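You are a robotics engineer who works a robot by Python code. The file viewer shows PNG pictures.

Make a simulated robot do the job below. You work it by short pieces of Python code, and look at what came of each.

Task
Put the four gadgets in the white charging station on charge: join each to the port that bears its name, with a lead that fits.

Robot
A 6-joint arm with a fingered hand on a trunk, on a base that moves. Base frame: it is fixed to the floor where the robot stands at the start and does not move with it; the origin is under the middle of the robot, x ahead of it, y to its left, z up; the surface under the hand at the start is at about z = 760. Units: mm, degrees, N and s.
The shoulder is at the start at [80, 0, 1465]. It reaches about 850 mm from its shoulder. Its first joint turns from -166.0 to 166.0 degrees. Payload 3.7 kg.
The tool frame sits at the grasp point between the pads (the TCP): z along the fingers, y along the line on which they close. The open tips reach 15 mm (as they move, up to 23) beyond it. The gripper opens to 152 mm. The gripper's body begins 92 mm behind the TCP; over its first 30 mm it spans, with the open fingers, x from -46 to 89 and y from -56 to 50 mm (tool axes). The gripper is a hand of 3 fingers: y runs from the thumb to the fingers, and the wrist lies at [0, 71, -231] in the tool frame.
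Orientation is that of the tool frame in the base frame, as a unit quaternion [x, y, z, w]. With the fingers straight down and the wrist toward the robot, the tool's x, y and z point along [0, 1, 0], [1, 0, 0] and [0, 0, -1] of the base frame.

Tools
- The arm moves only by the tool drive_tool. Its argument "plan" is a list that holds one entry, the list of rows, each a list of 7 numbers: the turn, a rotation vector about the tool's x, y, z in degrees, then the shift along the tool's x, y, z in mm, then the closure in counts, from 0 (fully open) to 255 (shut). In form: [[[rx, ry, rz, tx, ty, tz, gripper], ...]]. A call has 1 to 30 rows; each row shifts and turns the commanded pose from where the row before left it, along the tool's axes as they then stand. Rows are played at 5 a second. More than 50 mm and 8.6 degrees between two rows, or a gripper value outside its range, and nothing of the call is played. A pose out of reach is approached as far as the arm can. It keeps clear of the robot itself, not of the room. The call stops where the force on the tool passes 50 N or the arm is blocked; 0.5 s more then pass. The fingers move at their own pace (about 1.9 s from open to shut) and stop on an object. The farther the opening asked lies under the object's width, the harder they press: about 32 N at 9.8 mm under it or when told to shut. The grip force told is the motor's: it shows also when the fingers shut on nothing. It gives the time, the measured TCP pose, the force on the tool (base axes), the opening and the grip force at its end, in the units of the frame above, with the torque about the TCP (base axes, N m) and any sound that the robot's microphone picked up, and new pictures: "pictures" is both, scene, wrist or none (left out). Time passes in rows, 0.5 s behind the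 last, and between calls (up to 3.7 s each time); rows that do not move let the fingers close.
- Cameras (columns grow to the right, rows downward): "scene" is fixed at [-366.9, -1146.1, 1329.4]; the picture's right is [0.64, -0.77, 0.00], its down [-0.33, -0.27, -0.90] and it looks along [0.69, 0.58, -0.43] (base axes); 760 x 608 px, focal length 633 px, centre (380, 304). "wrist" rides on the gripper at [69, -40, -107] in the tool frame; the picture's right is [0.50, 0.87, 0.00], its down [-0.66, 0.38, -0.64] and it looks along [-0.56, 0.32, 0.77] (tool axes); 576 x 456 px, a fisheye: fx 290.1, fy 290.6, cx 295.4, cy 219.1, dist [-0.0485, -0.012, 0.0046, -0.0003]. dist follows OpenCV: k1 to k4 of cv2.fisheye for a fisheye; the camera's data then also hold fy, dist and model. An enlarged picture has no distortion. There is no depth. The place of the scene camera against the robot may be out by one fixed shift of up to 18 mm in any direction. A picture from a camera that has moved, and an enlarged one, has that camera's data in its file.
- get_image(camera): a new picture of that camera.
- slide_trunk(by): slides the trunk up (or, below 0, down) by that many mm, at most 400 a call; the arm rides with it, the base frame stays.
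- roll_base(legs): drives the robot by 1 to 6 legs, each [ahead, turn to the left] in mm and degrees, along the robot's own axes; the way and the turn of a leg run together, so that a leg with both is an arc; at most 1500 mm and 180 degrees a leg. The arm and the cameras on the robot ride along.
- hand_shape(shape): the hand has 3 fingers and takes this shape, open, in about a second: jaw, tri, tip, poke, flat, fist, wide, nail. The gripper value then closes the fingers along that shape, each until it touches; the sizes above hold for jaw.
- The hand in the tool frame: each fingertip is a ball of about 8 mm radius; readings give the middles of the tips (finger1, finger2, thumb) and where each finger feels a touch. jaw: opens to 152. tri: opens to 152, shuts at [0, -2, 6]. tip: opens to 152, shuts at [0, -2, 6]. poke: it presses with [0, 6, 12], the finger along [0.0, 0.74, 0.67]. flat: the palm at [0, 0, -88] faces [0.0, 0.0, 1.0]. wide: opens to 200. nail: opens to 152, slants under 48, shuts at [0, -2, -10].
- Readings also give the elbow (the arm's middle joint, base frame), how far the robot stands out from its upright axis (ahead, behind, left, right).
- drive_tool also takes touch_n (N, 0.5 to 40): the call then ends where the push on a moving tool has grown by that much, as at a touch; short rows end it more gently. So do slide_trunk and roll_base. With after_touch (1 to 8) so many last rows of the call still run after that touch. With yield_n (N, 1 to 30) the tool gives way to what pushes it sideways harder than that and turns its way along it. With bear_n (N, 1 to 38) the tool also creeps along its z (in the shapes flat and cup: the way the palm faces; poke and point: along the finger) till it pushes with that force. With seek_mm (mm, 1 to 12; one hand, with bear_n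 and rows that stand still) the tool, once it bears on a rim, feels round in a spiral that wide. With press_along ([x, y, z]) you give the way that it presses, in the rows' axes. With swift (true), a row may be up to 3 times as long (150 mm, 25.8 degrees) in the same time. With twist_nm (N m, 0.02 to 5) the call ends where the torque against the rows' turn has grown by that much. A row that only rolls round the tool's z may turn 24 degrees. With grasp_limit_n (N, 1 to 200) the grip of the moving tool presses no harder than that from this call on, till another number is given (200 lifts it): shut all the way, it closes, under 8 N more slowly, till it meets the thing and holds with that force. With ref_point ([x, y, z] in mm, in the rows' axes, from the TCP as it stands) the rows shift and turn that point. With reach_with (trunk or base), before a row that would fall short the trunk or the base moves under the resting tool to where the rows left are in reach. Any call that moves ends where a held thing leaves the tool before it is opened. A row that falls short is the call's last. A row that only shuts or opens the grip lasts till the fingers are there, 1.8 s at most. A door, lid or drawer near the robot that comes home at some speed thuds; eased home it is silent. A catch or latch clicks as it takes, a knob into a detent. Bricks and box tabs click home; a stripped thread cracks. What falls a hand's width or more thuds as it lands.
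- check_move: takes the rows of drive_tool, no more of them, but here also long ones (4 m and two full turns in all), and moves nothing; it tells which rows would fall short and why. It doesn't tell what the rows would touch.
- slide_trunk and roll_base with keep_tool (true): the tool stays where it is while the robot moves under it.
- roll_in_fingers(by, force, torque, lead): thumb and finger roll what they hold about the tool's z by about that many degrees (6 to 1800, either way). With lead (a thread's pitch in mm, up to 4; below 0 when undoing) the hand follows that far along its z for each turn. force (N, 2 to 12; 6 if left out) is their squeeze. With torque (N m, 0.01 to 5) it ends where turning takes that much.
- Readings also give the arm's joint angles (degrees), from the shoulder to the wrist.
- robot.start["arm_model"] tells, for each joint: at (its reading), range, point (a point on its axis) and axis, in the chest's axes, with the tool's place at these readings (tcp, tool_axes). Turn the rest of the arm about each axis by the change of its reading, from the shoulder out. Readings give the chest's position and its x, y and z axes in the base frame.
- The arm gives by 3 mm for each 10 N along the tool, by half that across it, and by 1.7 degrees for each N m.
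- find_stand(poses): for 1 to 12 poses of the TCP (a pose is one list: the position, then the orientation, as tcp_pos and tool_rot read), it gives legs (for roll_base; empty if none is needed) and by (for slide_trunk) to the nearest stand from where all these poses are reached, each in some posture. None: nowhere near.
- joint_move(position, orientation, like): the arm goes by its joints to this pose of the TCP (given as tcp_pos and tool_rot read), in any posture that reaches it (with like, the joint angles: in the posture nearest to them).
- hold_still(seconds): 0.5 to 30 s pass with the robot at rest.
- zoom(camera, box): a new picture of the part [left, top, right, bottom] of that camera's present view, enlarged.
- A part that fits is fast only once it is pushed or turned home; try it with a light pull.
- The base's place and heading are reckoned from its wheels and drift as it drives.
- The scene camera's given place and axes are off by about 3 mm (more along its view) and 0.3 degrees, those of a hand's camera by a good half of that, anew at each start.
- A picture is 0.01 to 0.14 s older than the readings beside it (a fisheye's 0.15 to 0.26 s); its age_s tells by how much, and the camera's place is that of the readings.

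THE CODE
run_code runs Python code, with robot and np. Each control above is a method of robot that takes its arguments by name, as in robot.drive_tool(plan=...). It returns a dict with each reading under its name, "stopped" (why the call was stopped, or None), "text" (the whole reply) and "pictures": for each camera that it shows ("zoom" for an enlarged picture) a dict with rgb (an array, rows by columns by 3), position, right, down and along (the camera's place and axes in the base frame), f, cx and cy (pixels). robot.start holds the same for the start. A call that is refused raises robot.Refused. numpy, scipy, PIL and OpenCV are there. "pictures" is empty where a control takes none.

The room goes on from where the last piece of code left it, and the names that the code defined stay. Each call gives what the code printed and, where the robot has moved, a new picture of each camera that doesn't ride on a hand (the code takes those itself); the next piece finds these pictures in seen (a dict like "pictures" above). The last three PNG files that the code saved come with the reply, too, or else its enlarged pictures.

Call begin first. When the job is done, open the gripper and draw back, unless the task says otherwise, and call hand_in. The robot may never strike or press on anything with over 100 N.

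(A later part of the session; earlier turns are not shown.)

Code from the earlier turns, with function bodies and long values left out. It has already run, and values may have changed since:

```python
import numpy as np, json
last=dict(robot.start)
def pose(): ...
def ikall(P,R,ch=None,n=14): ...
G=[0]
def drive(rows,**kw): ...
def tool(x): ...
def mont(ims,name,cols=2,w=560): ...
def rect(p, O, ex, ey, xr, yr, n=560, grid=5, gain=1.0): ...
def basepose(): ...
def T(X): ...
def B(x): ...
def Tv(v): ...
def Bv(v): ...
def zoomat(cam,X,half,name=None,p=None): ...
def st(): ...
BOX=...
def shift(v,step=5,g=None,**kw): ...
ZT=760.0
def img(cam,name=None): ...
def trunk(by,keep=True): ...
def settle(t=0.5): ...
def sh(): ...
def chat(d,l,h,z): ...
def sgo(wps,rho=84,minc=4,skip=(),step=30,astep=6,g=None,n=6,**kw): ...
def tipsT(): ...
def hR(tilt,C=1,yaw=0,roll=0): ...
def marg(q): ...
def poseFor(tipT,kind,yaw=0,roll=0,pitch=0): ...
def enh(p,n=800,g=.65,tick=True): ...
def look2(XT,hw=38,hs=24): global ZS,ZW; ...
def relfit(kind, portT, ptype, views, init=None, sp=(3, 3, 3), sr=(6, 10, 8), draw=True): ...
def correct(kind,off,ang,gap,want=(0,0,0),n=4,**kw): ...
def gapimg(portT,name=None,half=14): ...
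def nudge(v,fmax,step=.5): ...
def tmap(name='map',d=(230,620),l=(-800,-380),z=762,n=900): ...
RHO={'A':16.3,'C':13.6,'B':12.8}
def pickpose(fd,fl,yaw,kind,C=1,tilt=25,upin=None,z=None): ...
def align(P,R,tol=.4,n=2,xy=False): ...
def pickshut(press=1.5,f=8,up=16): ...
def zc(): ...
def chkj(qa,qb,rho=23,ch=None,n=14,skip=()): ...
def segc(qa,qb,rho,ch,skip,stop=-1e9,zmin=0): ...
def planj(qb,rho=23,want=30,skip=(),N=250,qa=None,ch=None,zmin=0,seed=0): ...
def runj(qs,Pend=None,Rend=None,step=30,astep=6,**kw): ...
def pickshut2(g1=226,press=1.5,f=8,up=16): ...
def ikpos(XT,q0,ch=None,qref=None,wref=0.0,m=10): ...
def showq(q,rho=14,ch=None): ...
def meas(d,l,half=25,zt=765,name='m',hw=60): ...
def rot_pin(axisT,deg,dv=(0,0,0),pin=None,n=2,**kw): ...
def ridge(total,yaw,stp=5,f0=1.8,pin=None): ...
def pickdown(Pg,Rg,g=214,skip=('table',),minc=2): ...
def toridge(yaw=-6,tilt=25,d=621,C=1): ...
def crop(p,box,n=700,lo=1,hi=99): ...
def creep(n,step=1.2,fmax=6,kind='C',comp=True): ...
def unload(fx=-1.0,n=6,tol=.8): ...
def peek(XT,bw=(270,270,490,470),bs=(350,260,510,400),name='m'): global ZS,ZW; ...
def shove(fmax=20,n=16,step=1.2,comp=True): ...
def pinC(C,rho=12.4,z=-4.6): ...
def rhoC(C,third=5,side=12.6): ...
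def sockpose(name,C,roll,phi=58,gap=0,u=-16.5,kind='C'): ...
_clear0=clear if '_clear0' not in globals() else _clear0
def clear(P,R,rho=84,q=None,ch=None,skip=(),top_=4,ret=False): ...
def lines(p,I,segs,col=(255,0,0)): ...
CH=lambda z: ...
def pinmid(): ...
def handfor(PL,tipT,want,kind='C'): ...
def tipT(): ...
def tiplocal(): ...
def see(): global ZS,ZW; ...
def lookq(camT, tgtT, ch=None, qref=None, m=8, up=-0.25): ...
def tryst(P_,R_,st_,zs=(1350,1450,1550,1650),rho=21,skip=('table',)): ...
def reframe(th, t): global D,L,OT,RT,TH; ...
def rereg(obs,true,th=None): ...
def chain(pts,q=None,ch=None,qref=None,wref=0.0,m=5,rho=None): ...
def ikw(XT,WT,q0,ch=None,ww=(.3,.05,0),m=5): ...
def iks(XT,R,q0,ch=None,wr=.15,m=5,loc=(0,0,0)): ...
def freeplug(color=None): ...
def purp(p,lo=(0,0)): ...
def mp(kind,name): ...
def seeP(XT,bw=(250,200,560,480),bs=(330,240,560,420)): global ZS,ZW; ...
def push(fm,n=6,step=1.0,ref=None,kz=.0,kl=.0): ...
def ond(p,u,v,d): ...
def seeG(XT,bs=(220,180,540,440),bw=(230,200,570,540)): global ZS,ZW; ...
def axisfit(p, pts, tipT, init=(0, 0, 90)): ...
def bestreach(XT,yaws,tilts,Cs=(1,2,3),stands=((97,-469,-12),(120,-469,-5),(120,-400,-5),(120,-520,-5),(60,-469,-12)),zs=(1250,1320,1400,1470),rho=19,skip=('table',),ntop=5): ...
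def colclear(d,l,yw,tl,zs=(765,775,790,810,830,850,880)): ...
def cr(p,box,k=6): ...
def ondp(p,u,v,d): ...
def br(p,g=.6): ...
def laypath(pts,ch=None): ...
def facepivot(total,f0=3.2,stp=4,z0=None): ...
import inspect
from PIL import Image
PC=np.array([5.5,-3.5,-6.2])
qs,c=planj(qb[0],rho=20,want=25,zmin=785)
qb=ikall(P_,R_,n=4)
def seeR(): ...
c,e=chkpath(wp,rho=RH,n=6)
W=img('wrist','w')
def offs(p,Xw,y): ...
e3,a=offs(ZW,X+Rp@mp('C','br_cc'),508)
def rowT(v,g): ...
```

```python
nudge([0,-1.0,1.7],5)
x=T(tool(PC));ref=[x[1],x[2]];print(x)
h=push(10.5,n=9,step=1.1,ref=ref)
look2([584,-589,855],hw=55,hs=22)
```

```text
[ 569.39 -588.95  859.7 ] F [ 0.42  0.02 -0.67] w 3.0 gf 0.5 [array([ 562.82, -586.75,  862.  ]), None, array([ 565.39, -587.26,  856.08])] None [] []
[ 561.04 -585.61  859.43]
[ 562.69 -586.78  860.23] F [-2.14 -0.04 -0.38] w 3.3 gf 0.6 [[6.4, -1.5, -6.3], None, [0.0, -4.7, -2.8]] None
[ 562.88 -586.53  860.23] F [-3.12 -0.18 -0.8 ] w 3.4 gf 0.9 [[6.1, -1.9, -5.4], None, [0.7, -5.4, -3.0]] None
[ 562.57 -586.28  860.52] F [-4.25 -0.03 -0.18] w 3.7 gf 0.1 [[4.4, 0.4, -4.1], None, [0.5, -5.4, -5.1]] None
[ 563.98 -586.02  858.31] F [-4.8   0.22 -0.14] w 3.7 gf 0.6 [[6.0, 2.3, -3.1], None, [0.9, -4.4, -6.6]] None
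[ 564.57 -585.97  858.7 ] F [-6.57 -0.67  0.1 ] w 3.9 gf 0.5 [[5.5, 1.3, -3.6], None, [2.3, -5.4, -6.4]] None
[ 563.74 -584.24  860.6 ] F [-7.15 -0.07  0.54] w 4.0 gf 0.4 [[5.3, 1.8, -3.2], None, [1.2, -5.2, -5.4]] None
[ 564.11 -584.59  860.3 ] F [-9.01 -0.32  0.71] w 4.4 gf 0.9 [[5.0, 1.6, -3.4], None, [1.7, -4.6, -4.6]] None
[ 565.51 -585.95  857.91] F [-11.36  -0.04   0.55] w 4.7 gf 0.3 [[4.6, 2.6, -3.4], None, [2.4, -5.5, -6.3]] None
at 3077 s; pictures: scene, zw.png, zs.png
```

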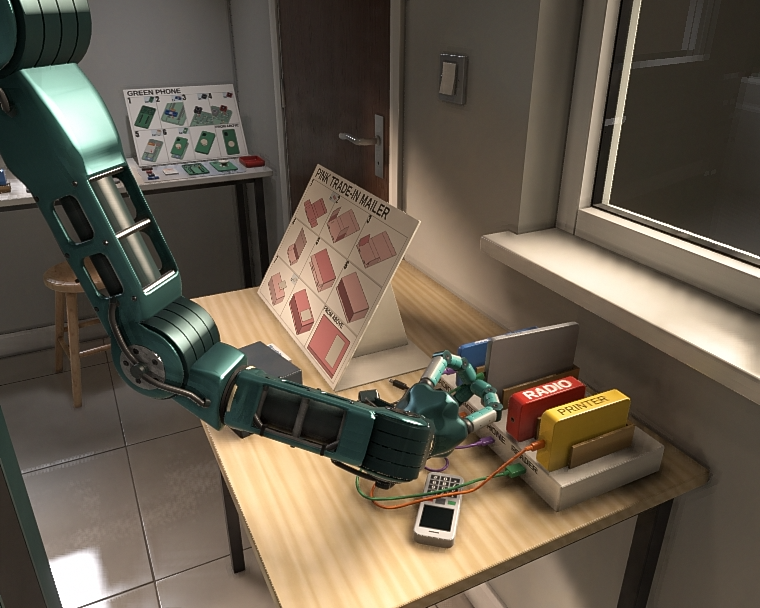

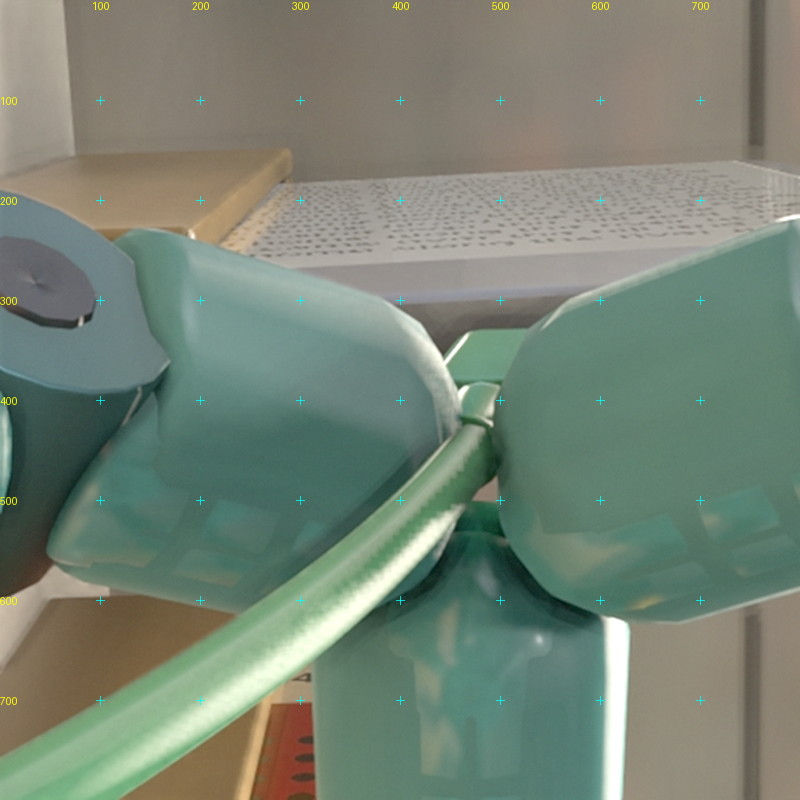

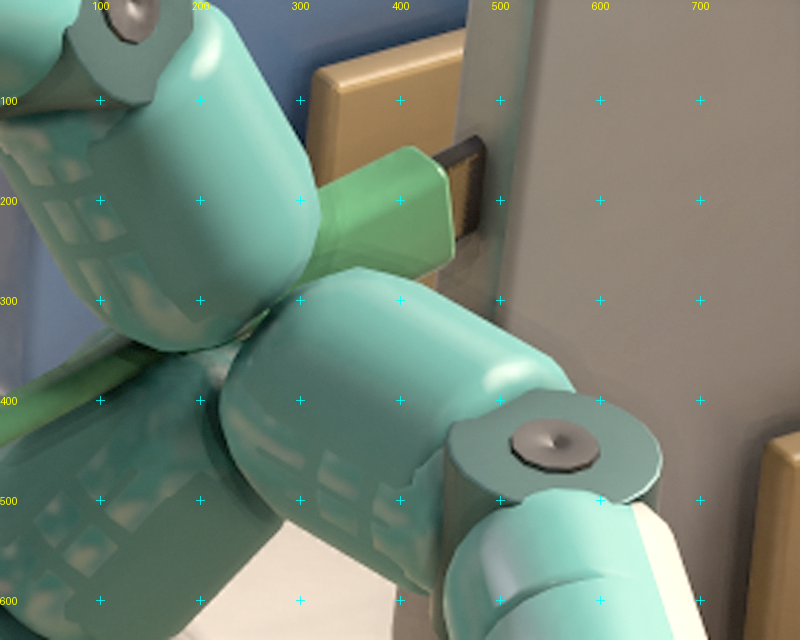

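```python
nudge([-3,0,0],40);nudge([-3,0,-.5],40);nudge([-2,0,-1.5],40);nudge([-1.2,0,-2.2],40)
print(T(tool(PC)))
look2([584,-589,855],hw=55,hs=22)
```

```text
[ 573.4  -589.84  859.3 ] F [-6.11 -0.5   0.06] w 4.1 gf 0.1 [array([ 569.87, -588.16,  863.75]), None, array([ 564.42, -588.81,  855.42])] None [] []
[ 572.29 -589.99  858.3 ] F [-1.71  0.03  0.05] w 3.4 gf 1.2 [array([ 568.04, -587.62,  861.79]), None, array([ 563.52, -588.93,  854.75])] None [] []
[ 569.44 -590.25  857.7 ] F [-0.42 -0.51 -0.5 ] w 3.0 gf 0.6 [array([ 561.22, -588.1 ,  860.01]), None, array([ 563.12, -588.57,  854.16])] None [] []
[ 568.88 -588.57  854.8 ] F [ 0.88  0.04 -0.37] w 3.2 gf 0.5 [array([ 560.01, -586.38,  856.8 ]), None, array([ 561.29, -587.28,  853.08])] None [] []
[ 560.53 -585.24  854.51]
at 3085 s; pictures: scene, zw.png, zs.png
```

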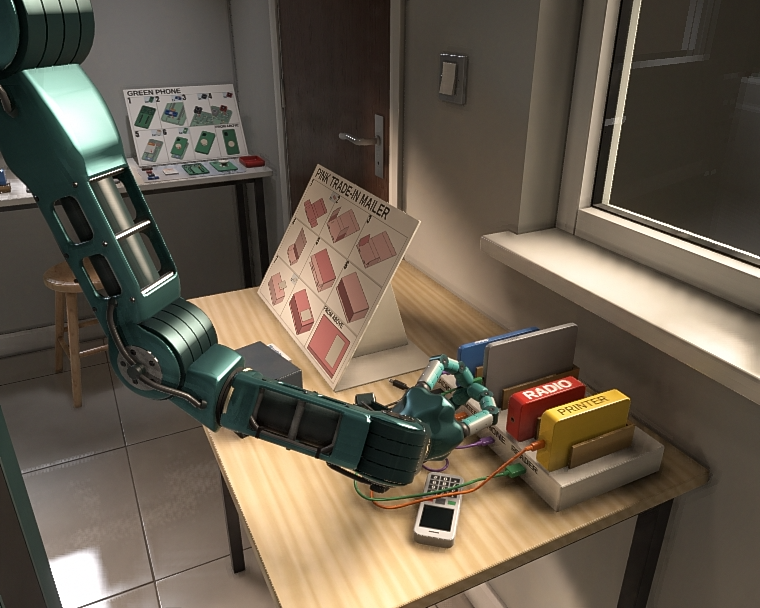

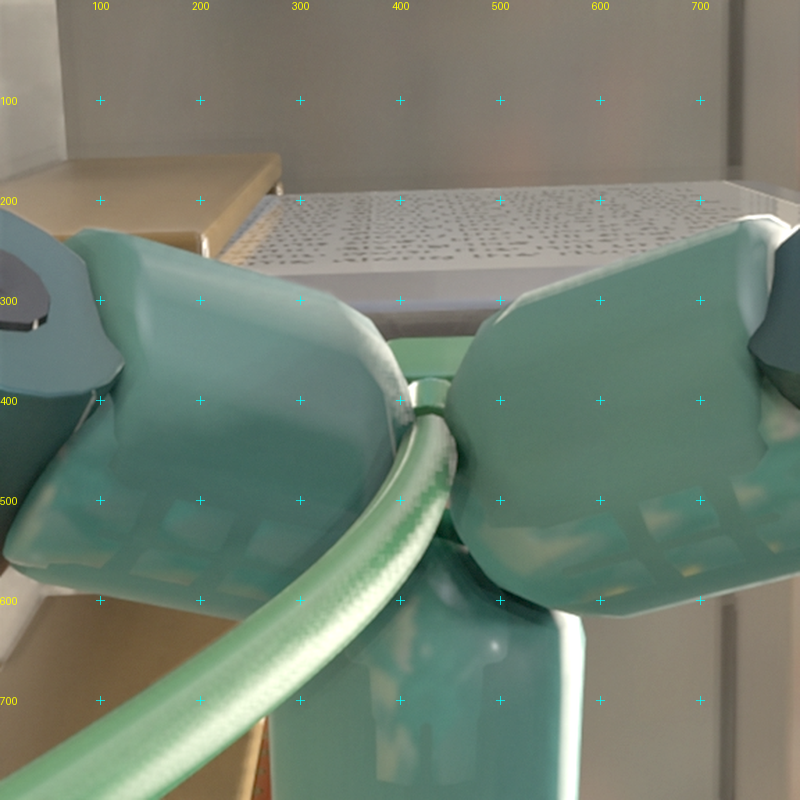

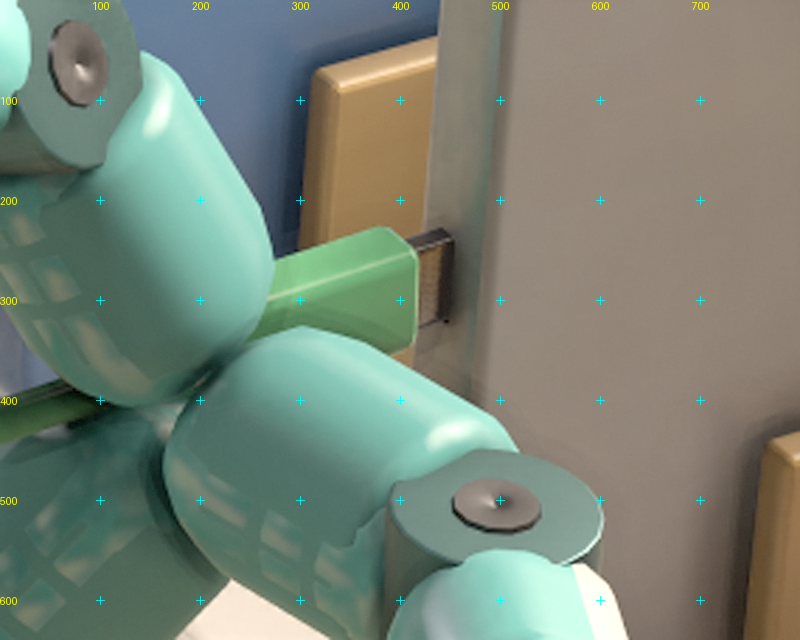

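```python
G[0]=250;drive([[0,0,0,0,0,0,250]]*3,grasp_limit_n=6);settle();sh()
P,R=pose();mouth=R.T@(B([590,-587.3,854.6])-P)
rot_pin([0,1,0],9,[.3,-.3,-.3],pin=mouth,n=6,touch_n=4);settle();sh();print(T(tool(PC)),clear(*pose(),[10.5,7,10.9],np.array(last['joint angles']))[:2])
look2([584,-589,855],hw=55,hs=22)
```

```text
T [ 568.52 -588.57  854.9 ] F [-0.1  -0.33 -0.34] w 2.6 gf 0.0 tips [[8.5, 4.9, -9.2], [-8.0, 5.1, -9.6], [0.4, -10.0, -9.2]] touch [[5.4, -0.9, -4.3], None, [4.0, -5.1, -6.3]]
T [ 570.17 -589.38  858.1 ] F [-0.11  0.12 -0.21] w 3.1 gf 0.1 tips [[8.7, 4.4, -9.6], [-8.0, 5.1, -9.6], [0.2, -9.9, -9.7]] touch [[6.1, -0.9, -4.1], None, [2.8, -4.2, -6.3]]
[ 561.88 -586.03  859.08] [(20.6, 'gREADER', 'f2.0.0.0'), (22.4, 'gRADIO', 'f2.0.1.0')]
at 3088 s; pictures: scene, zw.png, zs.png
```

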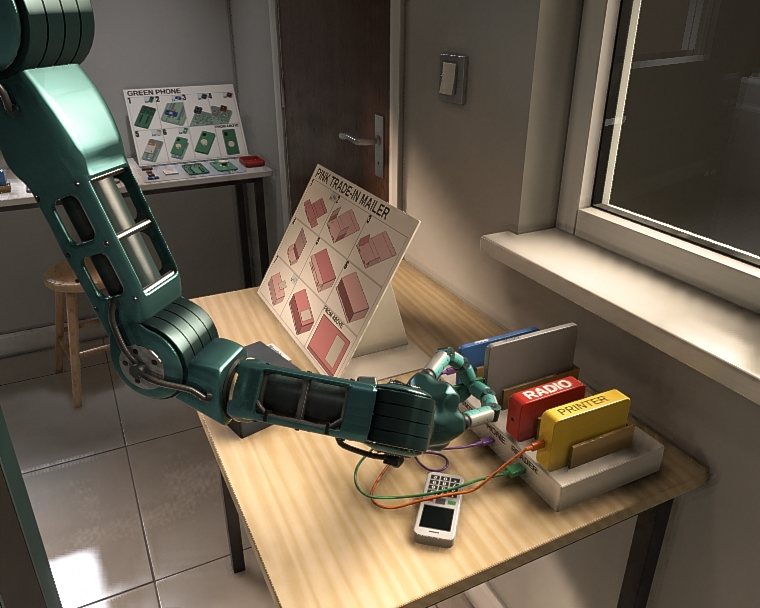

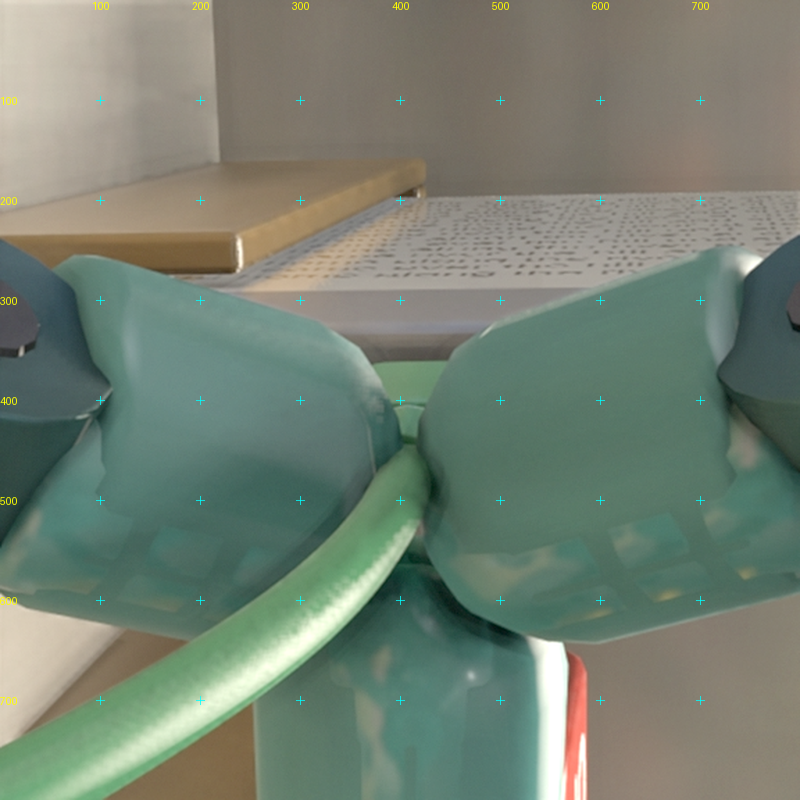

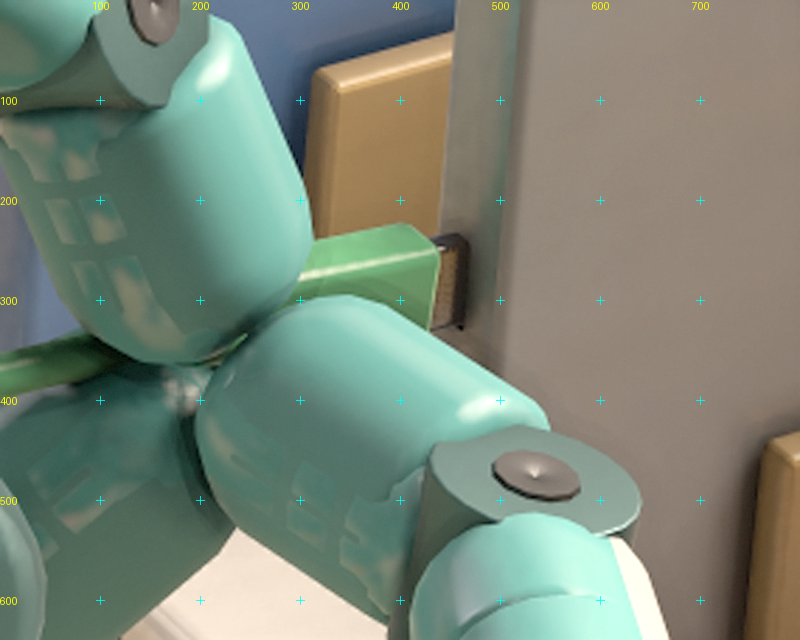

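```python
def gtop():
    p=zoomat('scene',B([584,-589,855]),22);a=np.array(Image.fromarray(p['rgb']).resize((800,640))).astype(int)
    m=(a[...,1]>1.25*a[...,0])&(a[...,1]>1.25*a[...,2]);m[:,:340]=0;m[:,520:]=0;m[330:]=0
    ys,xs=np.nonzero(m)
    return (int(np.percentile(ys,.5)),int(np.percentile(xs,99.5))) if len(ys)>50 else None
y0=gtop();print(y0)
drive([[0,0,0,0,0,0,250]],grasp_limit_n=15);settle()
ref=[-586.2,859.3]
for i in range(17):
    h=push(30,n=1,step=1.1,ref=ref);g=gtop();F=Tv(last['mean force']);print('   ',g)
    if h or F[0]<-21 or g is None or g[0]<y0[0]-22: break
look2([584,-589,855],hw=55,hs=22)
```

```text
(226, 437)
[ 562.13 -586.61  859.28] F [-0.94  0.69 -0.31] w 3.1 gf 0.1 [[5.2, -1.0, -3.0], None, [2.9, -4.8, -4.9]] None
    (225, 443)
[ 561.96 -586.37  859.38] F [-2.65 -0.06 -0.19] w 2.3 gf 0.1 [[5.7, -1.2, -3.9], None, [2.6, -3.9, -5.3]] None
    (223, 442)
[ 562.54 -586.33  859.58] F [-3.89  0.48  0.39] w 3.5 gf 0.0 [[5.8, -0.8, -3.2], None, [3.4, -4.7, -5.6]] None
    (225, 445)
[ 562.45 -586.39  859.58] F [-5.12  0.02  0.15] w 3.1 gf 0.0 [[5.0, -0.3, -4.3], None, [2.0, -5.0, -4.6]] None
    (224, 446)
[ 562.15 -585.73  859.88] F [-8.62  0.27  0.65] w 2.8 gf 0.0 [[5.6, -0.3, -2.8], None, [2.3, -4.6, -4.6]] None
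    (220, 442)
[ 562.46 -586.    859.88] F [-10.77   0.03   1.23] w 3.1 gf 0.1 [[5.2, 0.1, -2.5], None, [0.6, -4.5, -3.8]] None
    (222, 444)
[ 562.96 -585.2   860.1 ] F [-10.36  -0.46   0.57] w 3.5 gf 0.1 [[5.3, -0.4, -4.1], None, [1.2, -4.9, -3.9]] None
    (218, 444)
[ 563.24 -585.25  860.2 ] F [-13.7   -0.07   0.75] w 3.3 gf 0.0 [[4.8, 0.4, -3.9], None, [0.9, -3.9, -4.5]] None
    (212, 445)
[ 563.21 -586.96  858.79] F [-15.56  -0.27   1.62] w 2.9 gf 0.0 [[3.9, 1.2, -2.8], None, [1.8, -5.1, -3.9]] None
    (216, 447)
[ 564.04 -587.96  859.29] F [-15.55  -0.35   2.1 ] w 3.5 gf 0.1 [[4.5, 1.8, -3.6], None, [2.3, -5.0, -5.0]] None
    (218, 450)
[ 563.86 -586.16  859.09] F [-16.67  -0.88   1.69] w 4.1 gf 0.0 [[4.1, 0.5, -4.1], None, [1.0, -4.1, -4.8]] None
    (213, 450)
[ 564.75 -586.04  859.5 ] F [-17.59  -0.11   1.4 ] w 3.0 gf 0.1 [[3.5, 1.2, -3.7], None, [1.2, -4.2, -4.1]] None
    (207, 479)
heard snap
[ 566.65 -587.03  858.27] F [-16.07  -0.98   2.27] w 2.6 gf 0.1 [[3.5, 1.2, -2.8], None, [1.8, -4.3, -3.1]] snap
    (205, 491)
at 3107 s; pictures: scene, zw.png, zs.png
```

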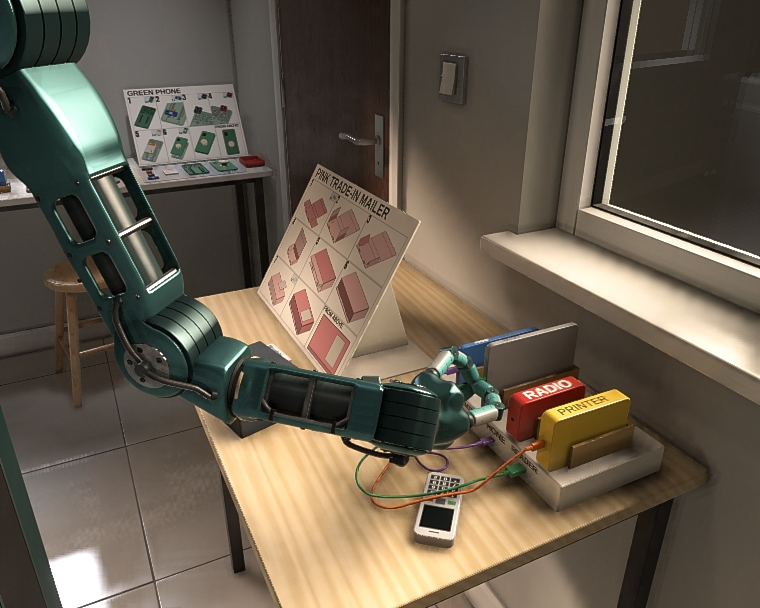

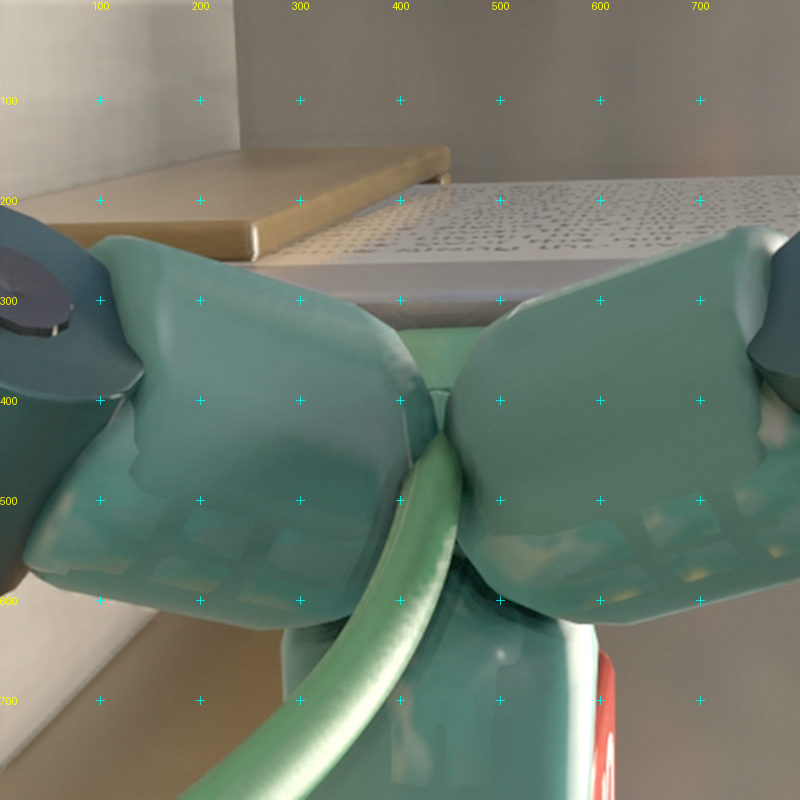

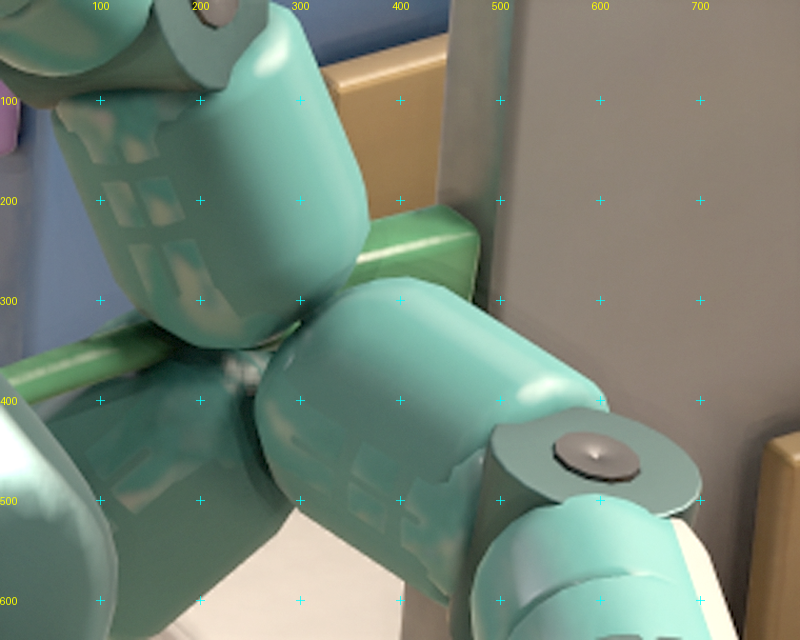

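```python
nudge([-3.5,0,-.6],40);nudge([-3,0,-1],40);nudge([-2,0,-1],40)
G[0]=214
drive([rowT([0,0,0],236),rowT([-.5,0,0],224),rowT([-.5,0,0],214),rowT([0,0,0],214)]);settle();sh()
shift([-22,0,0],step=2.5,touch_n=3);settle();sh()
z=zoomat('scene',B([550,-595,840]),60);enh(z).save('z.png');img('wrist','w');
```

```text
[ 575.01 -590.42  856.4 ] F [-10.63   0.01   1.43] w 3.7 gf 0.1 [array([ 572.14, -588.67,  859.44]), None, array([ 567.31, -588.55,  855.06])] None [] []
[ 573.8  -591.13  855.2 ] F [-4.11  0.47  1.3 ] w 2.7 gf 0.1 [array([ 570.15, -589.79,  858.42]), None, array([ 565.54, -588.73,  853.04])] None [] []
[ 573.93 -590.08  855.  ] F [-1.18 -0.39  1.13] w 2.2 gf 0.1 [array([ 570.5 , -587.22,  858.39]), None, array([ 566.1 , -588.01,  853.2 ])] None [] []
T [ 573.32 -590.61  853.7 ] F [-0.3   0.06 -0.14] w 23.5 gf 0.0 tips [[17.5, 9.4, -10.3], [-17.2, 10.0, -9.6], [-0.5, -21.7, -10.9]] touch None
T [ 551.55 -590.9   854.4 ] F [-0.05 -0.09  0.15] w 23.5 gf 0.0 tips [[17.5, 9.4, -10.3], [-17.2, 10.0, -9.6], [-0.5, -21.7, -10.9]] touch None
at 3118 s; pictures: scene, z.png, w.png
```

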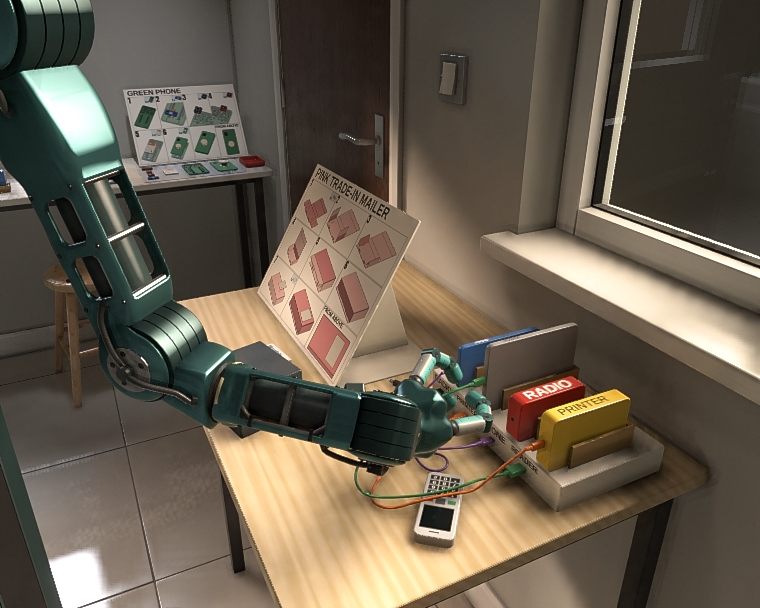

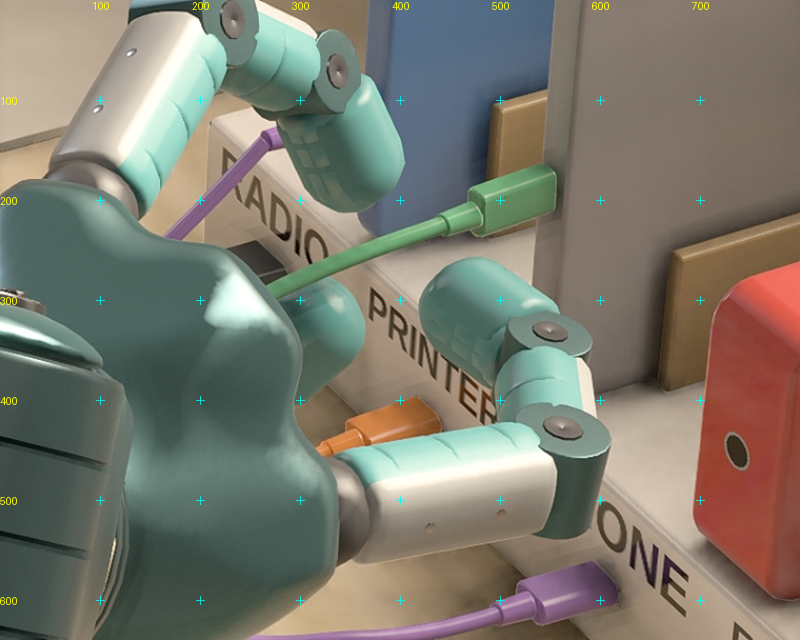

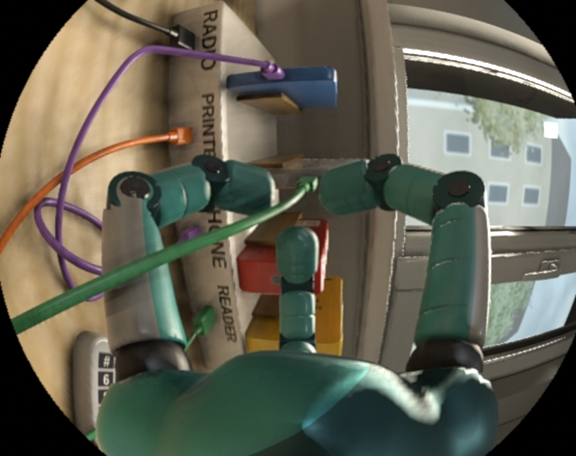

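```python
BOX['pG2']=([566,-590,849],[593,-582,861])
P,R=pose()
sgo([(P+Bv([-3,-38,0]),R)],rho=20,step=4,touch_n=3);settle();sh();w1=img('wrist')
sgo([(P+Bv([-10,-42,60]),R)],rho=20,step=6,touch_n=3);settle();sh()
z=zoomat('scene',B([520,-600,820]),120);enh(z).save('z.png');mont([w1,img('wrist')],'m',w=576)
```

```text
worst ((20.1, 'pG2', 'f1.0.0.0'), array([ 551.05, -597.23,  854.4 ])) ikerr 0.0 q [ 37.24  13.89   0.    72.4   51.01 -96.63 -54.24]
T [ 548.67 -627.83  855.2 ] F [-0.04 -0.43 -0.23] w 23.5 gf 0.1 tips [[17.5, 9.4, -10.3], [-17.2, 10.0, -9.6], [-0.5, -21.7, -10.9]] touch None
worst ((30.8, 'pO2', 'f2.1.0.7'), array([ 547.48, -628.67,  865.07])) ikerr 0.0 q [  38.45   12.75    0.     87.12   53.08 -105.97  -44.09]
T [ 541.67 -633.36  913.2 ] F [-0.01 -0.12 -0.24] w 23.5 gf 0.1 tips [[17.5, 9.4, -10.3], [-17.2, 10.0, -9.6], [-0.5, -21.7, -10.9]] touch None
at 3125 s; pictures: scene, z.png, m.png
```

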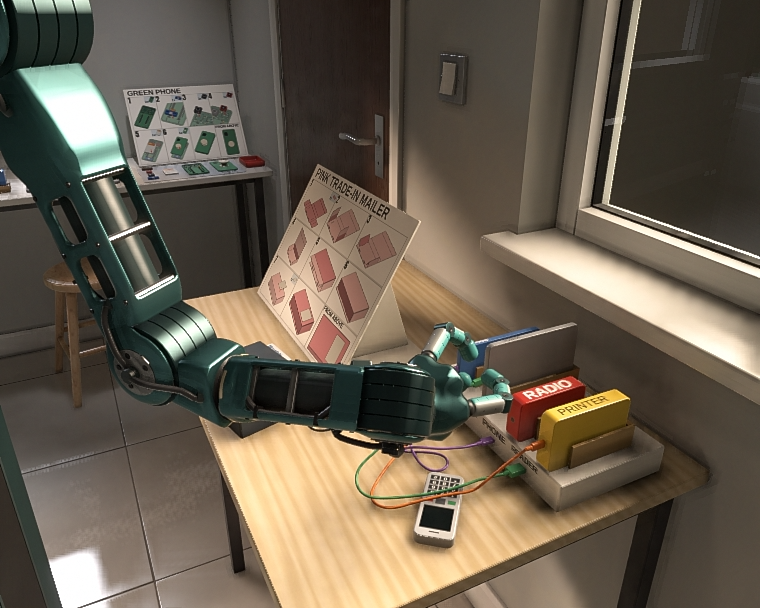

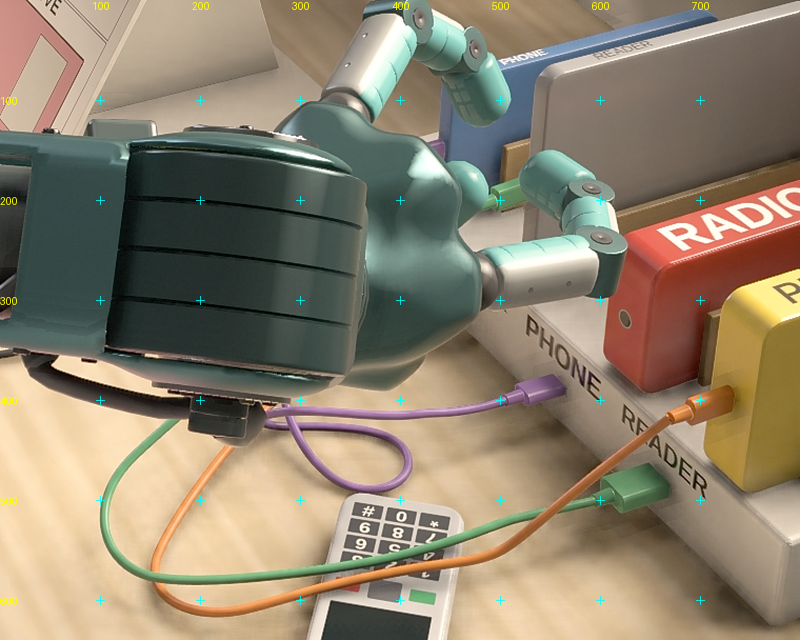

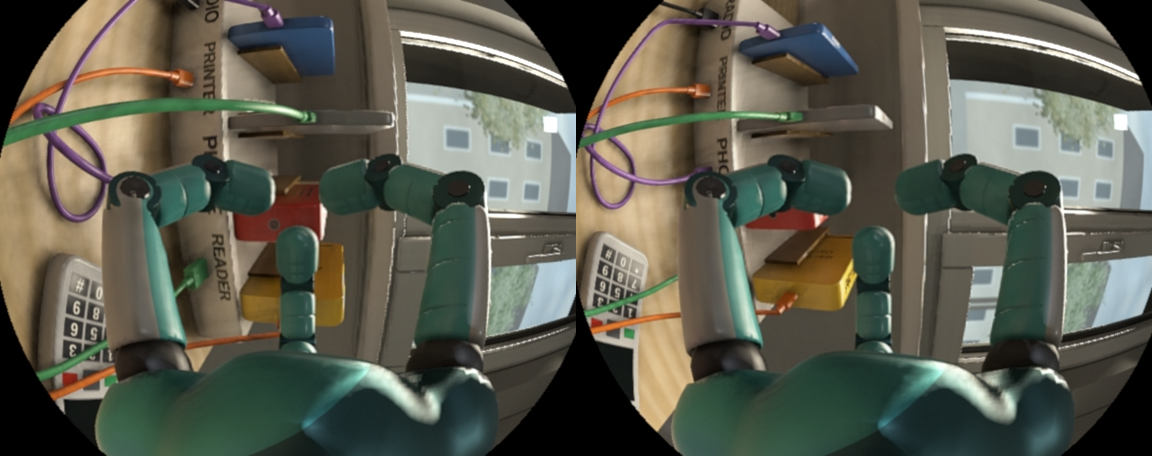

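```python
P,R=pose()
sgo([(P+Bv([-20,10,30]),R)],rho=20,step=15)
trunk(1400-last['chest position'][2]);settle()
R_=hR(30,1,yaw=10);P_=B([480,-490,920])
qb=ikall(P_,R_,n=5);print(qb);qs,c=planj(qb[0],rho=20,want=35,zmin=900)
assert c>20
runj(qs,P_,R_);trunk(1445-last['chest position'][2]);settle();st()
W=img('wrist','w')
a=rect(W,B([0,0,762]),-L,D,(360,680),(320,620),n=900,grid=50);a.save('a.png')
tmap('map',d=(300,620),l=(-740,-360));
```

```text
worst ((59.6, 'pG2', 'f3.0.0.7'), array([ 538.34, -631.7 ,  918.2 ])) ikerr 0.0 q [  39.99    9.92    0.     97.2    55.27 -111.45  -38.85]
trunk None 1397.0
[]
Traceback (most recent call last):
  File "code543", line 5, in <module>
    qb=ikall(P_,R_,n=5);print(qb);qs,c=planj(qb[0],rho=20,want=35,zmin=900)
                                             ~~^^^
IndexError: list index out of range
at 3128 s; pictures: scene
```

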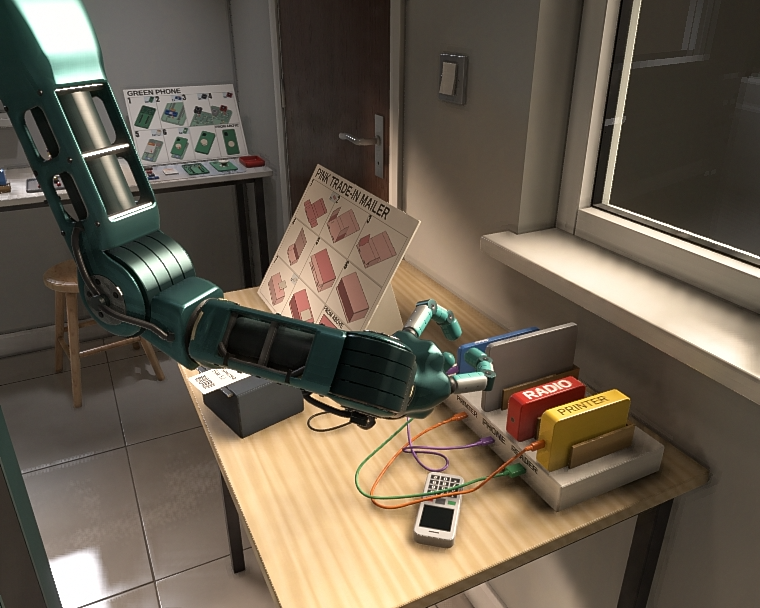

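```python
trunk(1450-last['chest position'][2]);settle()
R_=hR(30,1,yaw=5);P_=B([480,-500,910])
qb=ikall(P_,R_,n=5);print(qb);qs,c=planj(qb[0],rho=20,want=35,zmin=895)
assert c>20
runj(qs,P_,R_);settle();st()
W=img('wrist','w')
a=rect(W,B([0,0,762]),-L,D,(360,680),(320,620),n=900,grid=50);a.save('a.png')
tmap('map',d=(300,620),l=(-740,-360));
```

```text
trunk None 1450.6
[array([   6.51,   -0.13,    0.  ,  101.68,   35.22, -106.73,   36.22])]
plan clear 42.9 [array([   7.,   -0.,    0.,  102.,   35., -107.,   36.])] [array([ 480., -500.,  910.])]
T [ 480.15 -500.43  912.5 ] zdir [ 0.5   0.04 -0.87] ydir [ 0.5  -0.83  0.25] F [ 0.52  0.84 -0.6 ] w 23.5 gf 0.0 q [6.4, 0.0, 0.0, 101.8, 35.2, -106.7, 36.7]
at 3136 s; pictures: scene, w.png, a.png, map.png
```

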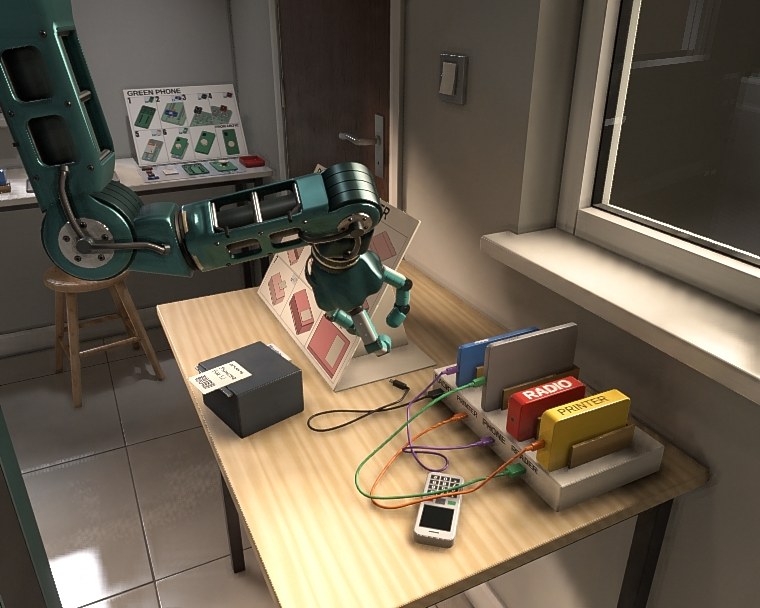

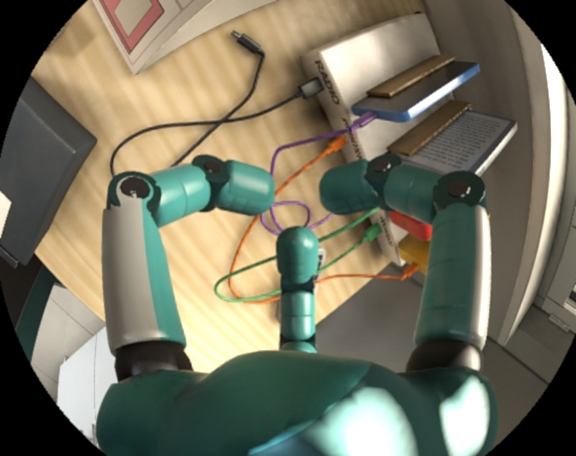

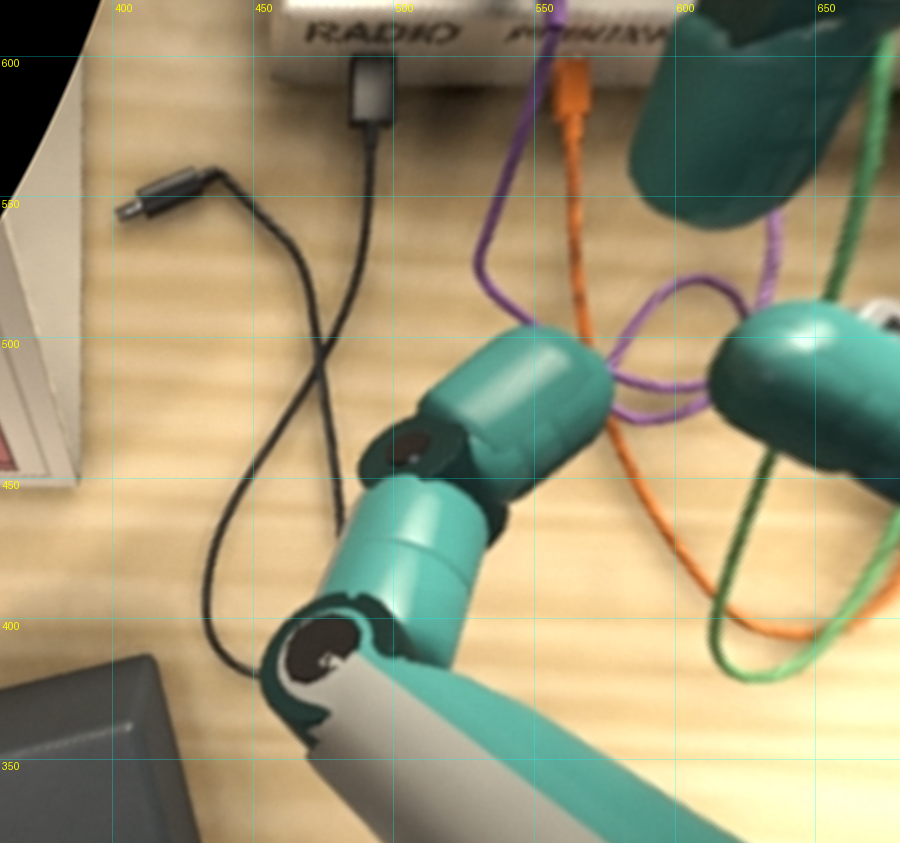

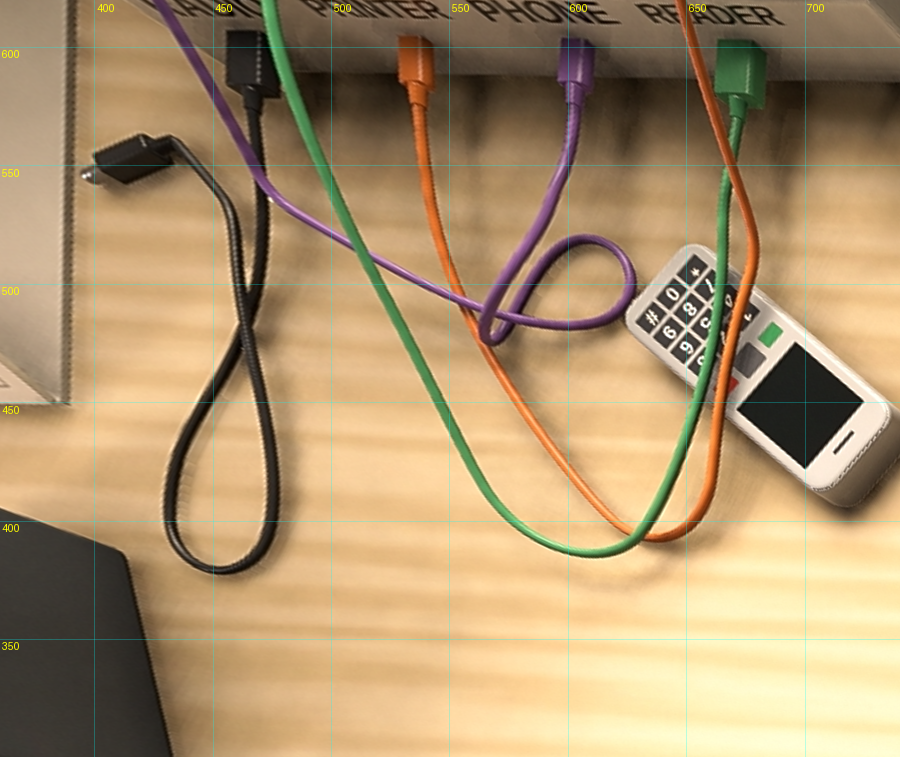

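```python
z=meas(549,-420,half=32,zt=765,hw=40)
print(RHO,ZT)
for C in (1,2,3):
  for tilt in (22,30):
    Pg,Rg=pickpose(546,-410,115,'B',C,tilt,-14,z=762)
    for zt in (1400,1450):
        ch=chat(*basepose(),zt)
        print(C,tilt,zt,[ (q.round().tolist(),clear(Pg,Rg,20,q,ch,skip=('table',))[:2]) for q in ikall(Pg,Rg,ch,n=6)])
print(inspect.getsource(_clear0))
```

```text
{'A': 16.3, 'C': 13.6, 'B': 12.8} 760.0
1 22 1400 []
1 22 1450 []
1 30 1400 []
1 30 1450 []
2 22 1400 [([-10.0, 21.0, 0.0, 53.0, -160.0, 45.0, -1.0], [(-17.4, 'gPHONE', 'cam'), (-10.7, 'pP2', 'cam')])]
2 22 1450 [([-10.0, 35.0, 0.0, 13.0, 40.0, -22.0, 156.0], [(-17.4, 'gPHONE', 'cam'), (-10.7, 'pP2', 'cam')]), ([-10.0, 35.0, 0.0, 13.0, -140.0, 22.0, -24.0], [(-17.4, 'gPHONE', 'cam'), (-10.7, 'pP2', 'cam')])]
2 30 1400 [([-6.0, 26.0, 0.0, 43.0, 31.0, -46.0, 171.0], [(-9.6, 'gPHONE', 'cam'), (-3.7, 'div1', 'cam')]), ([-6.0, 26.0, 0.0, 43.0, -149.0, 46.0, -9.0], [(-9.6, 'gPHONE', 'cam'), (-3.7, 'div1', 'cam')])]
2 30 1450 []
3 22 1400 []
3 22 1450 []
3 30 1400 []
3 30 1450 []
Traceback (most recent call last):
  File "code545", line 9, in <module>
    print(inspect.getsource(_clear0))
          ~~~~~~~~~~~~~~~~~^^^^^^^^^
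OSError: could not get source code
at 3136 s; pictures: m.png
```

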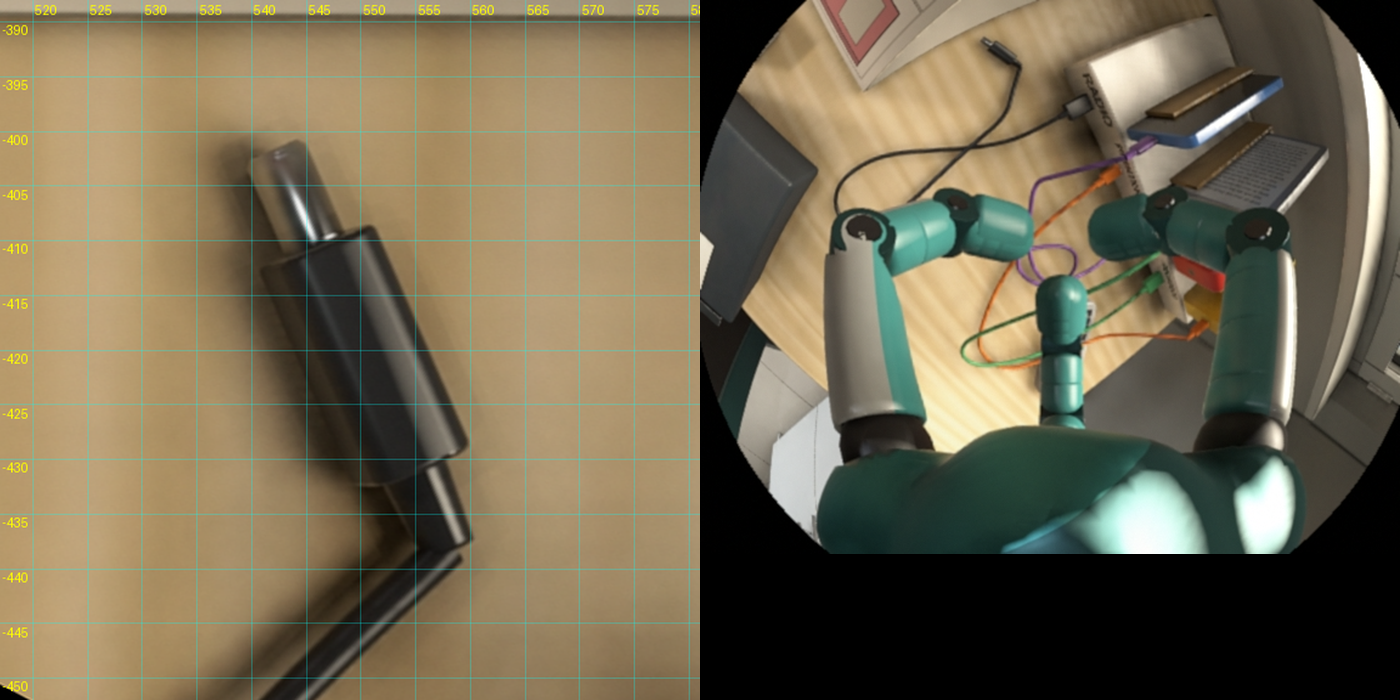

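```python
for (d_,l_,yw) in ((455,-520,10),(450,-530,-10),(445,-545,-30),(410,-570,-50),(350,-620,-80)):
    Pg,Rg=pickpose(d_,l_,yw,'B',1,22,-14,z=762)
    print((d_,l_,yw),[ (q.round().tolist(),clear(Pg,Rg,20,q,skip=('table',))[:1]) for q in ikall(Pg,Rg,n=6)])
print('cord grips')
for (d_,l_,z_,yw,tl) in ((455,-480,762,8,8),(455,-480,830,8,15),(380,-520,830,-10,20),(325,-520,830,-35,20),(325,-520,790,-35,15),(325,-520,765,-35,8),(340,-510,765,-20,8)):
    R_=hR(tl,1,yaw=yw);P_=B([d_,l_,z_])
    print((d_,l_,z_,yw,tl),[ (q.round().tolist(),clear(P_,R_,17,q,skip=('table',))[:1]) for q in ikall(P_,R_,n=6)])
```

```text
(455, -520, 10) [([10.0, 8.0, 0.0, 61.0, 28.0, -89.0, 16.0], [(54.0, 'disp2', 'f3.1.1.0')])]
(450, -530, -10) [([10.0, 2.0, 0.0, 68.0, 33.0, -81.0, 33.0], [(49.2, 'disp2', 'f3.1.1.0')])]
(445, -545, -30) [([9.0, -2.0, 0.0, 72.0, 36.0, -70.0, 50.0], [(60.6, 'disp2', 'f3.1.1.0')])]
(410, -570, -50) [([12.0, -8.0, 0.0, 79.0, 35.0, -60.0, 65.0], [(60.1, 'handset', 'f1.0.1.0')])]
(350, -620, -80) [([19.0, -14.0, 0.0, 84.0, 30.0, -48.0, 86.0], [(77.6, 'handset', 'f1.0.1.0')]), ([19.0, -14.0, 0.0, 84.0, -150.0, 48.0, -94.0], [(77.6, 'handset', 'f1.0.1.0')])]
cord grips
(455, -480, 762, 8, 8) [([-1.0, 16.0, 0.0, 50.0, 27.0, -91.0, 33.0], [(19.5, 'sign', 'cam')])]
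(455, -480, 830, 8, 15) [([0.0, 6.0, 0.0, 80.0, 30.0, -104.0, 38.0], [(33.6, 'disp2', 'f3.1.1.0')])]
(380, -520, 830, -10, 20) [([14.0, -11.0, 0.0, 98.0, 32.0, -98.0, 40.0], [(38.2, 'disp2', 'f3.1.1.0')])]
(325, -520, 830, -35, 20) [([16.0, -24.0, 0.0, 107.0, 34.0, -83.0, 57.0], [(27.3, 'disp2', 'f3.1.1.0')])]
(325, -520, 790, -35, 15) [([16.0, -19.0, 0.0, 95.0, 35.0, -82.0, 55.0], [(15.4, 'disp2', 'f3.1.1.0')])]
(325, -520, 765, -35, 8) [([17.0, -13.0, 0.0, 85.0, 35.0, -85.0, 56.0], [(19.1, 'disp2', 'f3.1.1.0')])]
(340, -510, 765, -20, 8) [([13.0, -9.0, 0.0, 82.0, 32.0, -91.0, 48.0], [(11.2, 'disp2', 'f3.1.1.0')])]
at 3136 s; pictures: none, as the robot has not moved
```

```python
R_=hR(8,1,yaw=8);G[0]=226;P_=B([455,-481,800])
qb=ikall(P_,R_,n=4)[0];qs,c=planj(qb,rho=18,want=20,skip=('table',));assert c>8;runj(qs,P_,R_)
sgo([(B([455,-481,780]),R_)],rho=17,step=8,skip=('table',));settle();sh();print(tipsT())
z=meas(460,-478,half=45,zt=762,hw=120)
```

```text
plan clear 22.6 [array([  -1.,   12.,    0.,   65.,   28., -101.,   38.])] [array([ 455., -481.,  800.])]
worst ((22.0, 'disp2', 'f3.1.1.0'), array([ 455., -481.,  780.])) ikerr 0.0 q [ -0.99  13.89   0.    58.08  27.45 -96.5   35.68]
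T [ 453.82 -480.67  779.8 ] F [0.12 0.08 0.12] w 16.2 gf 0.1 tips [[13.9, 8.3, -10.1], [-13.8, 7.7, -10.5], [0.0, -16.6, -9.3]] touch None
[[ 468.28 -478.88  792.12]
 [ 446.3  -495.46  789.  ]
 [ 442.35 -467.79  787.85]]
at 3140 s; pictures: scene, m.png
```

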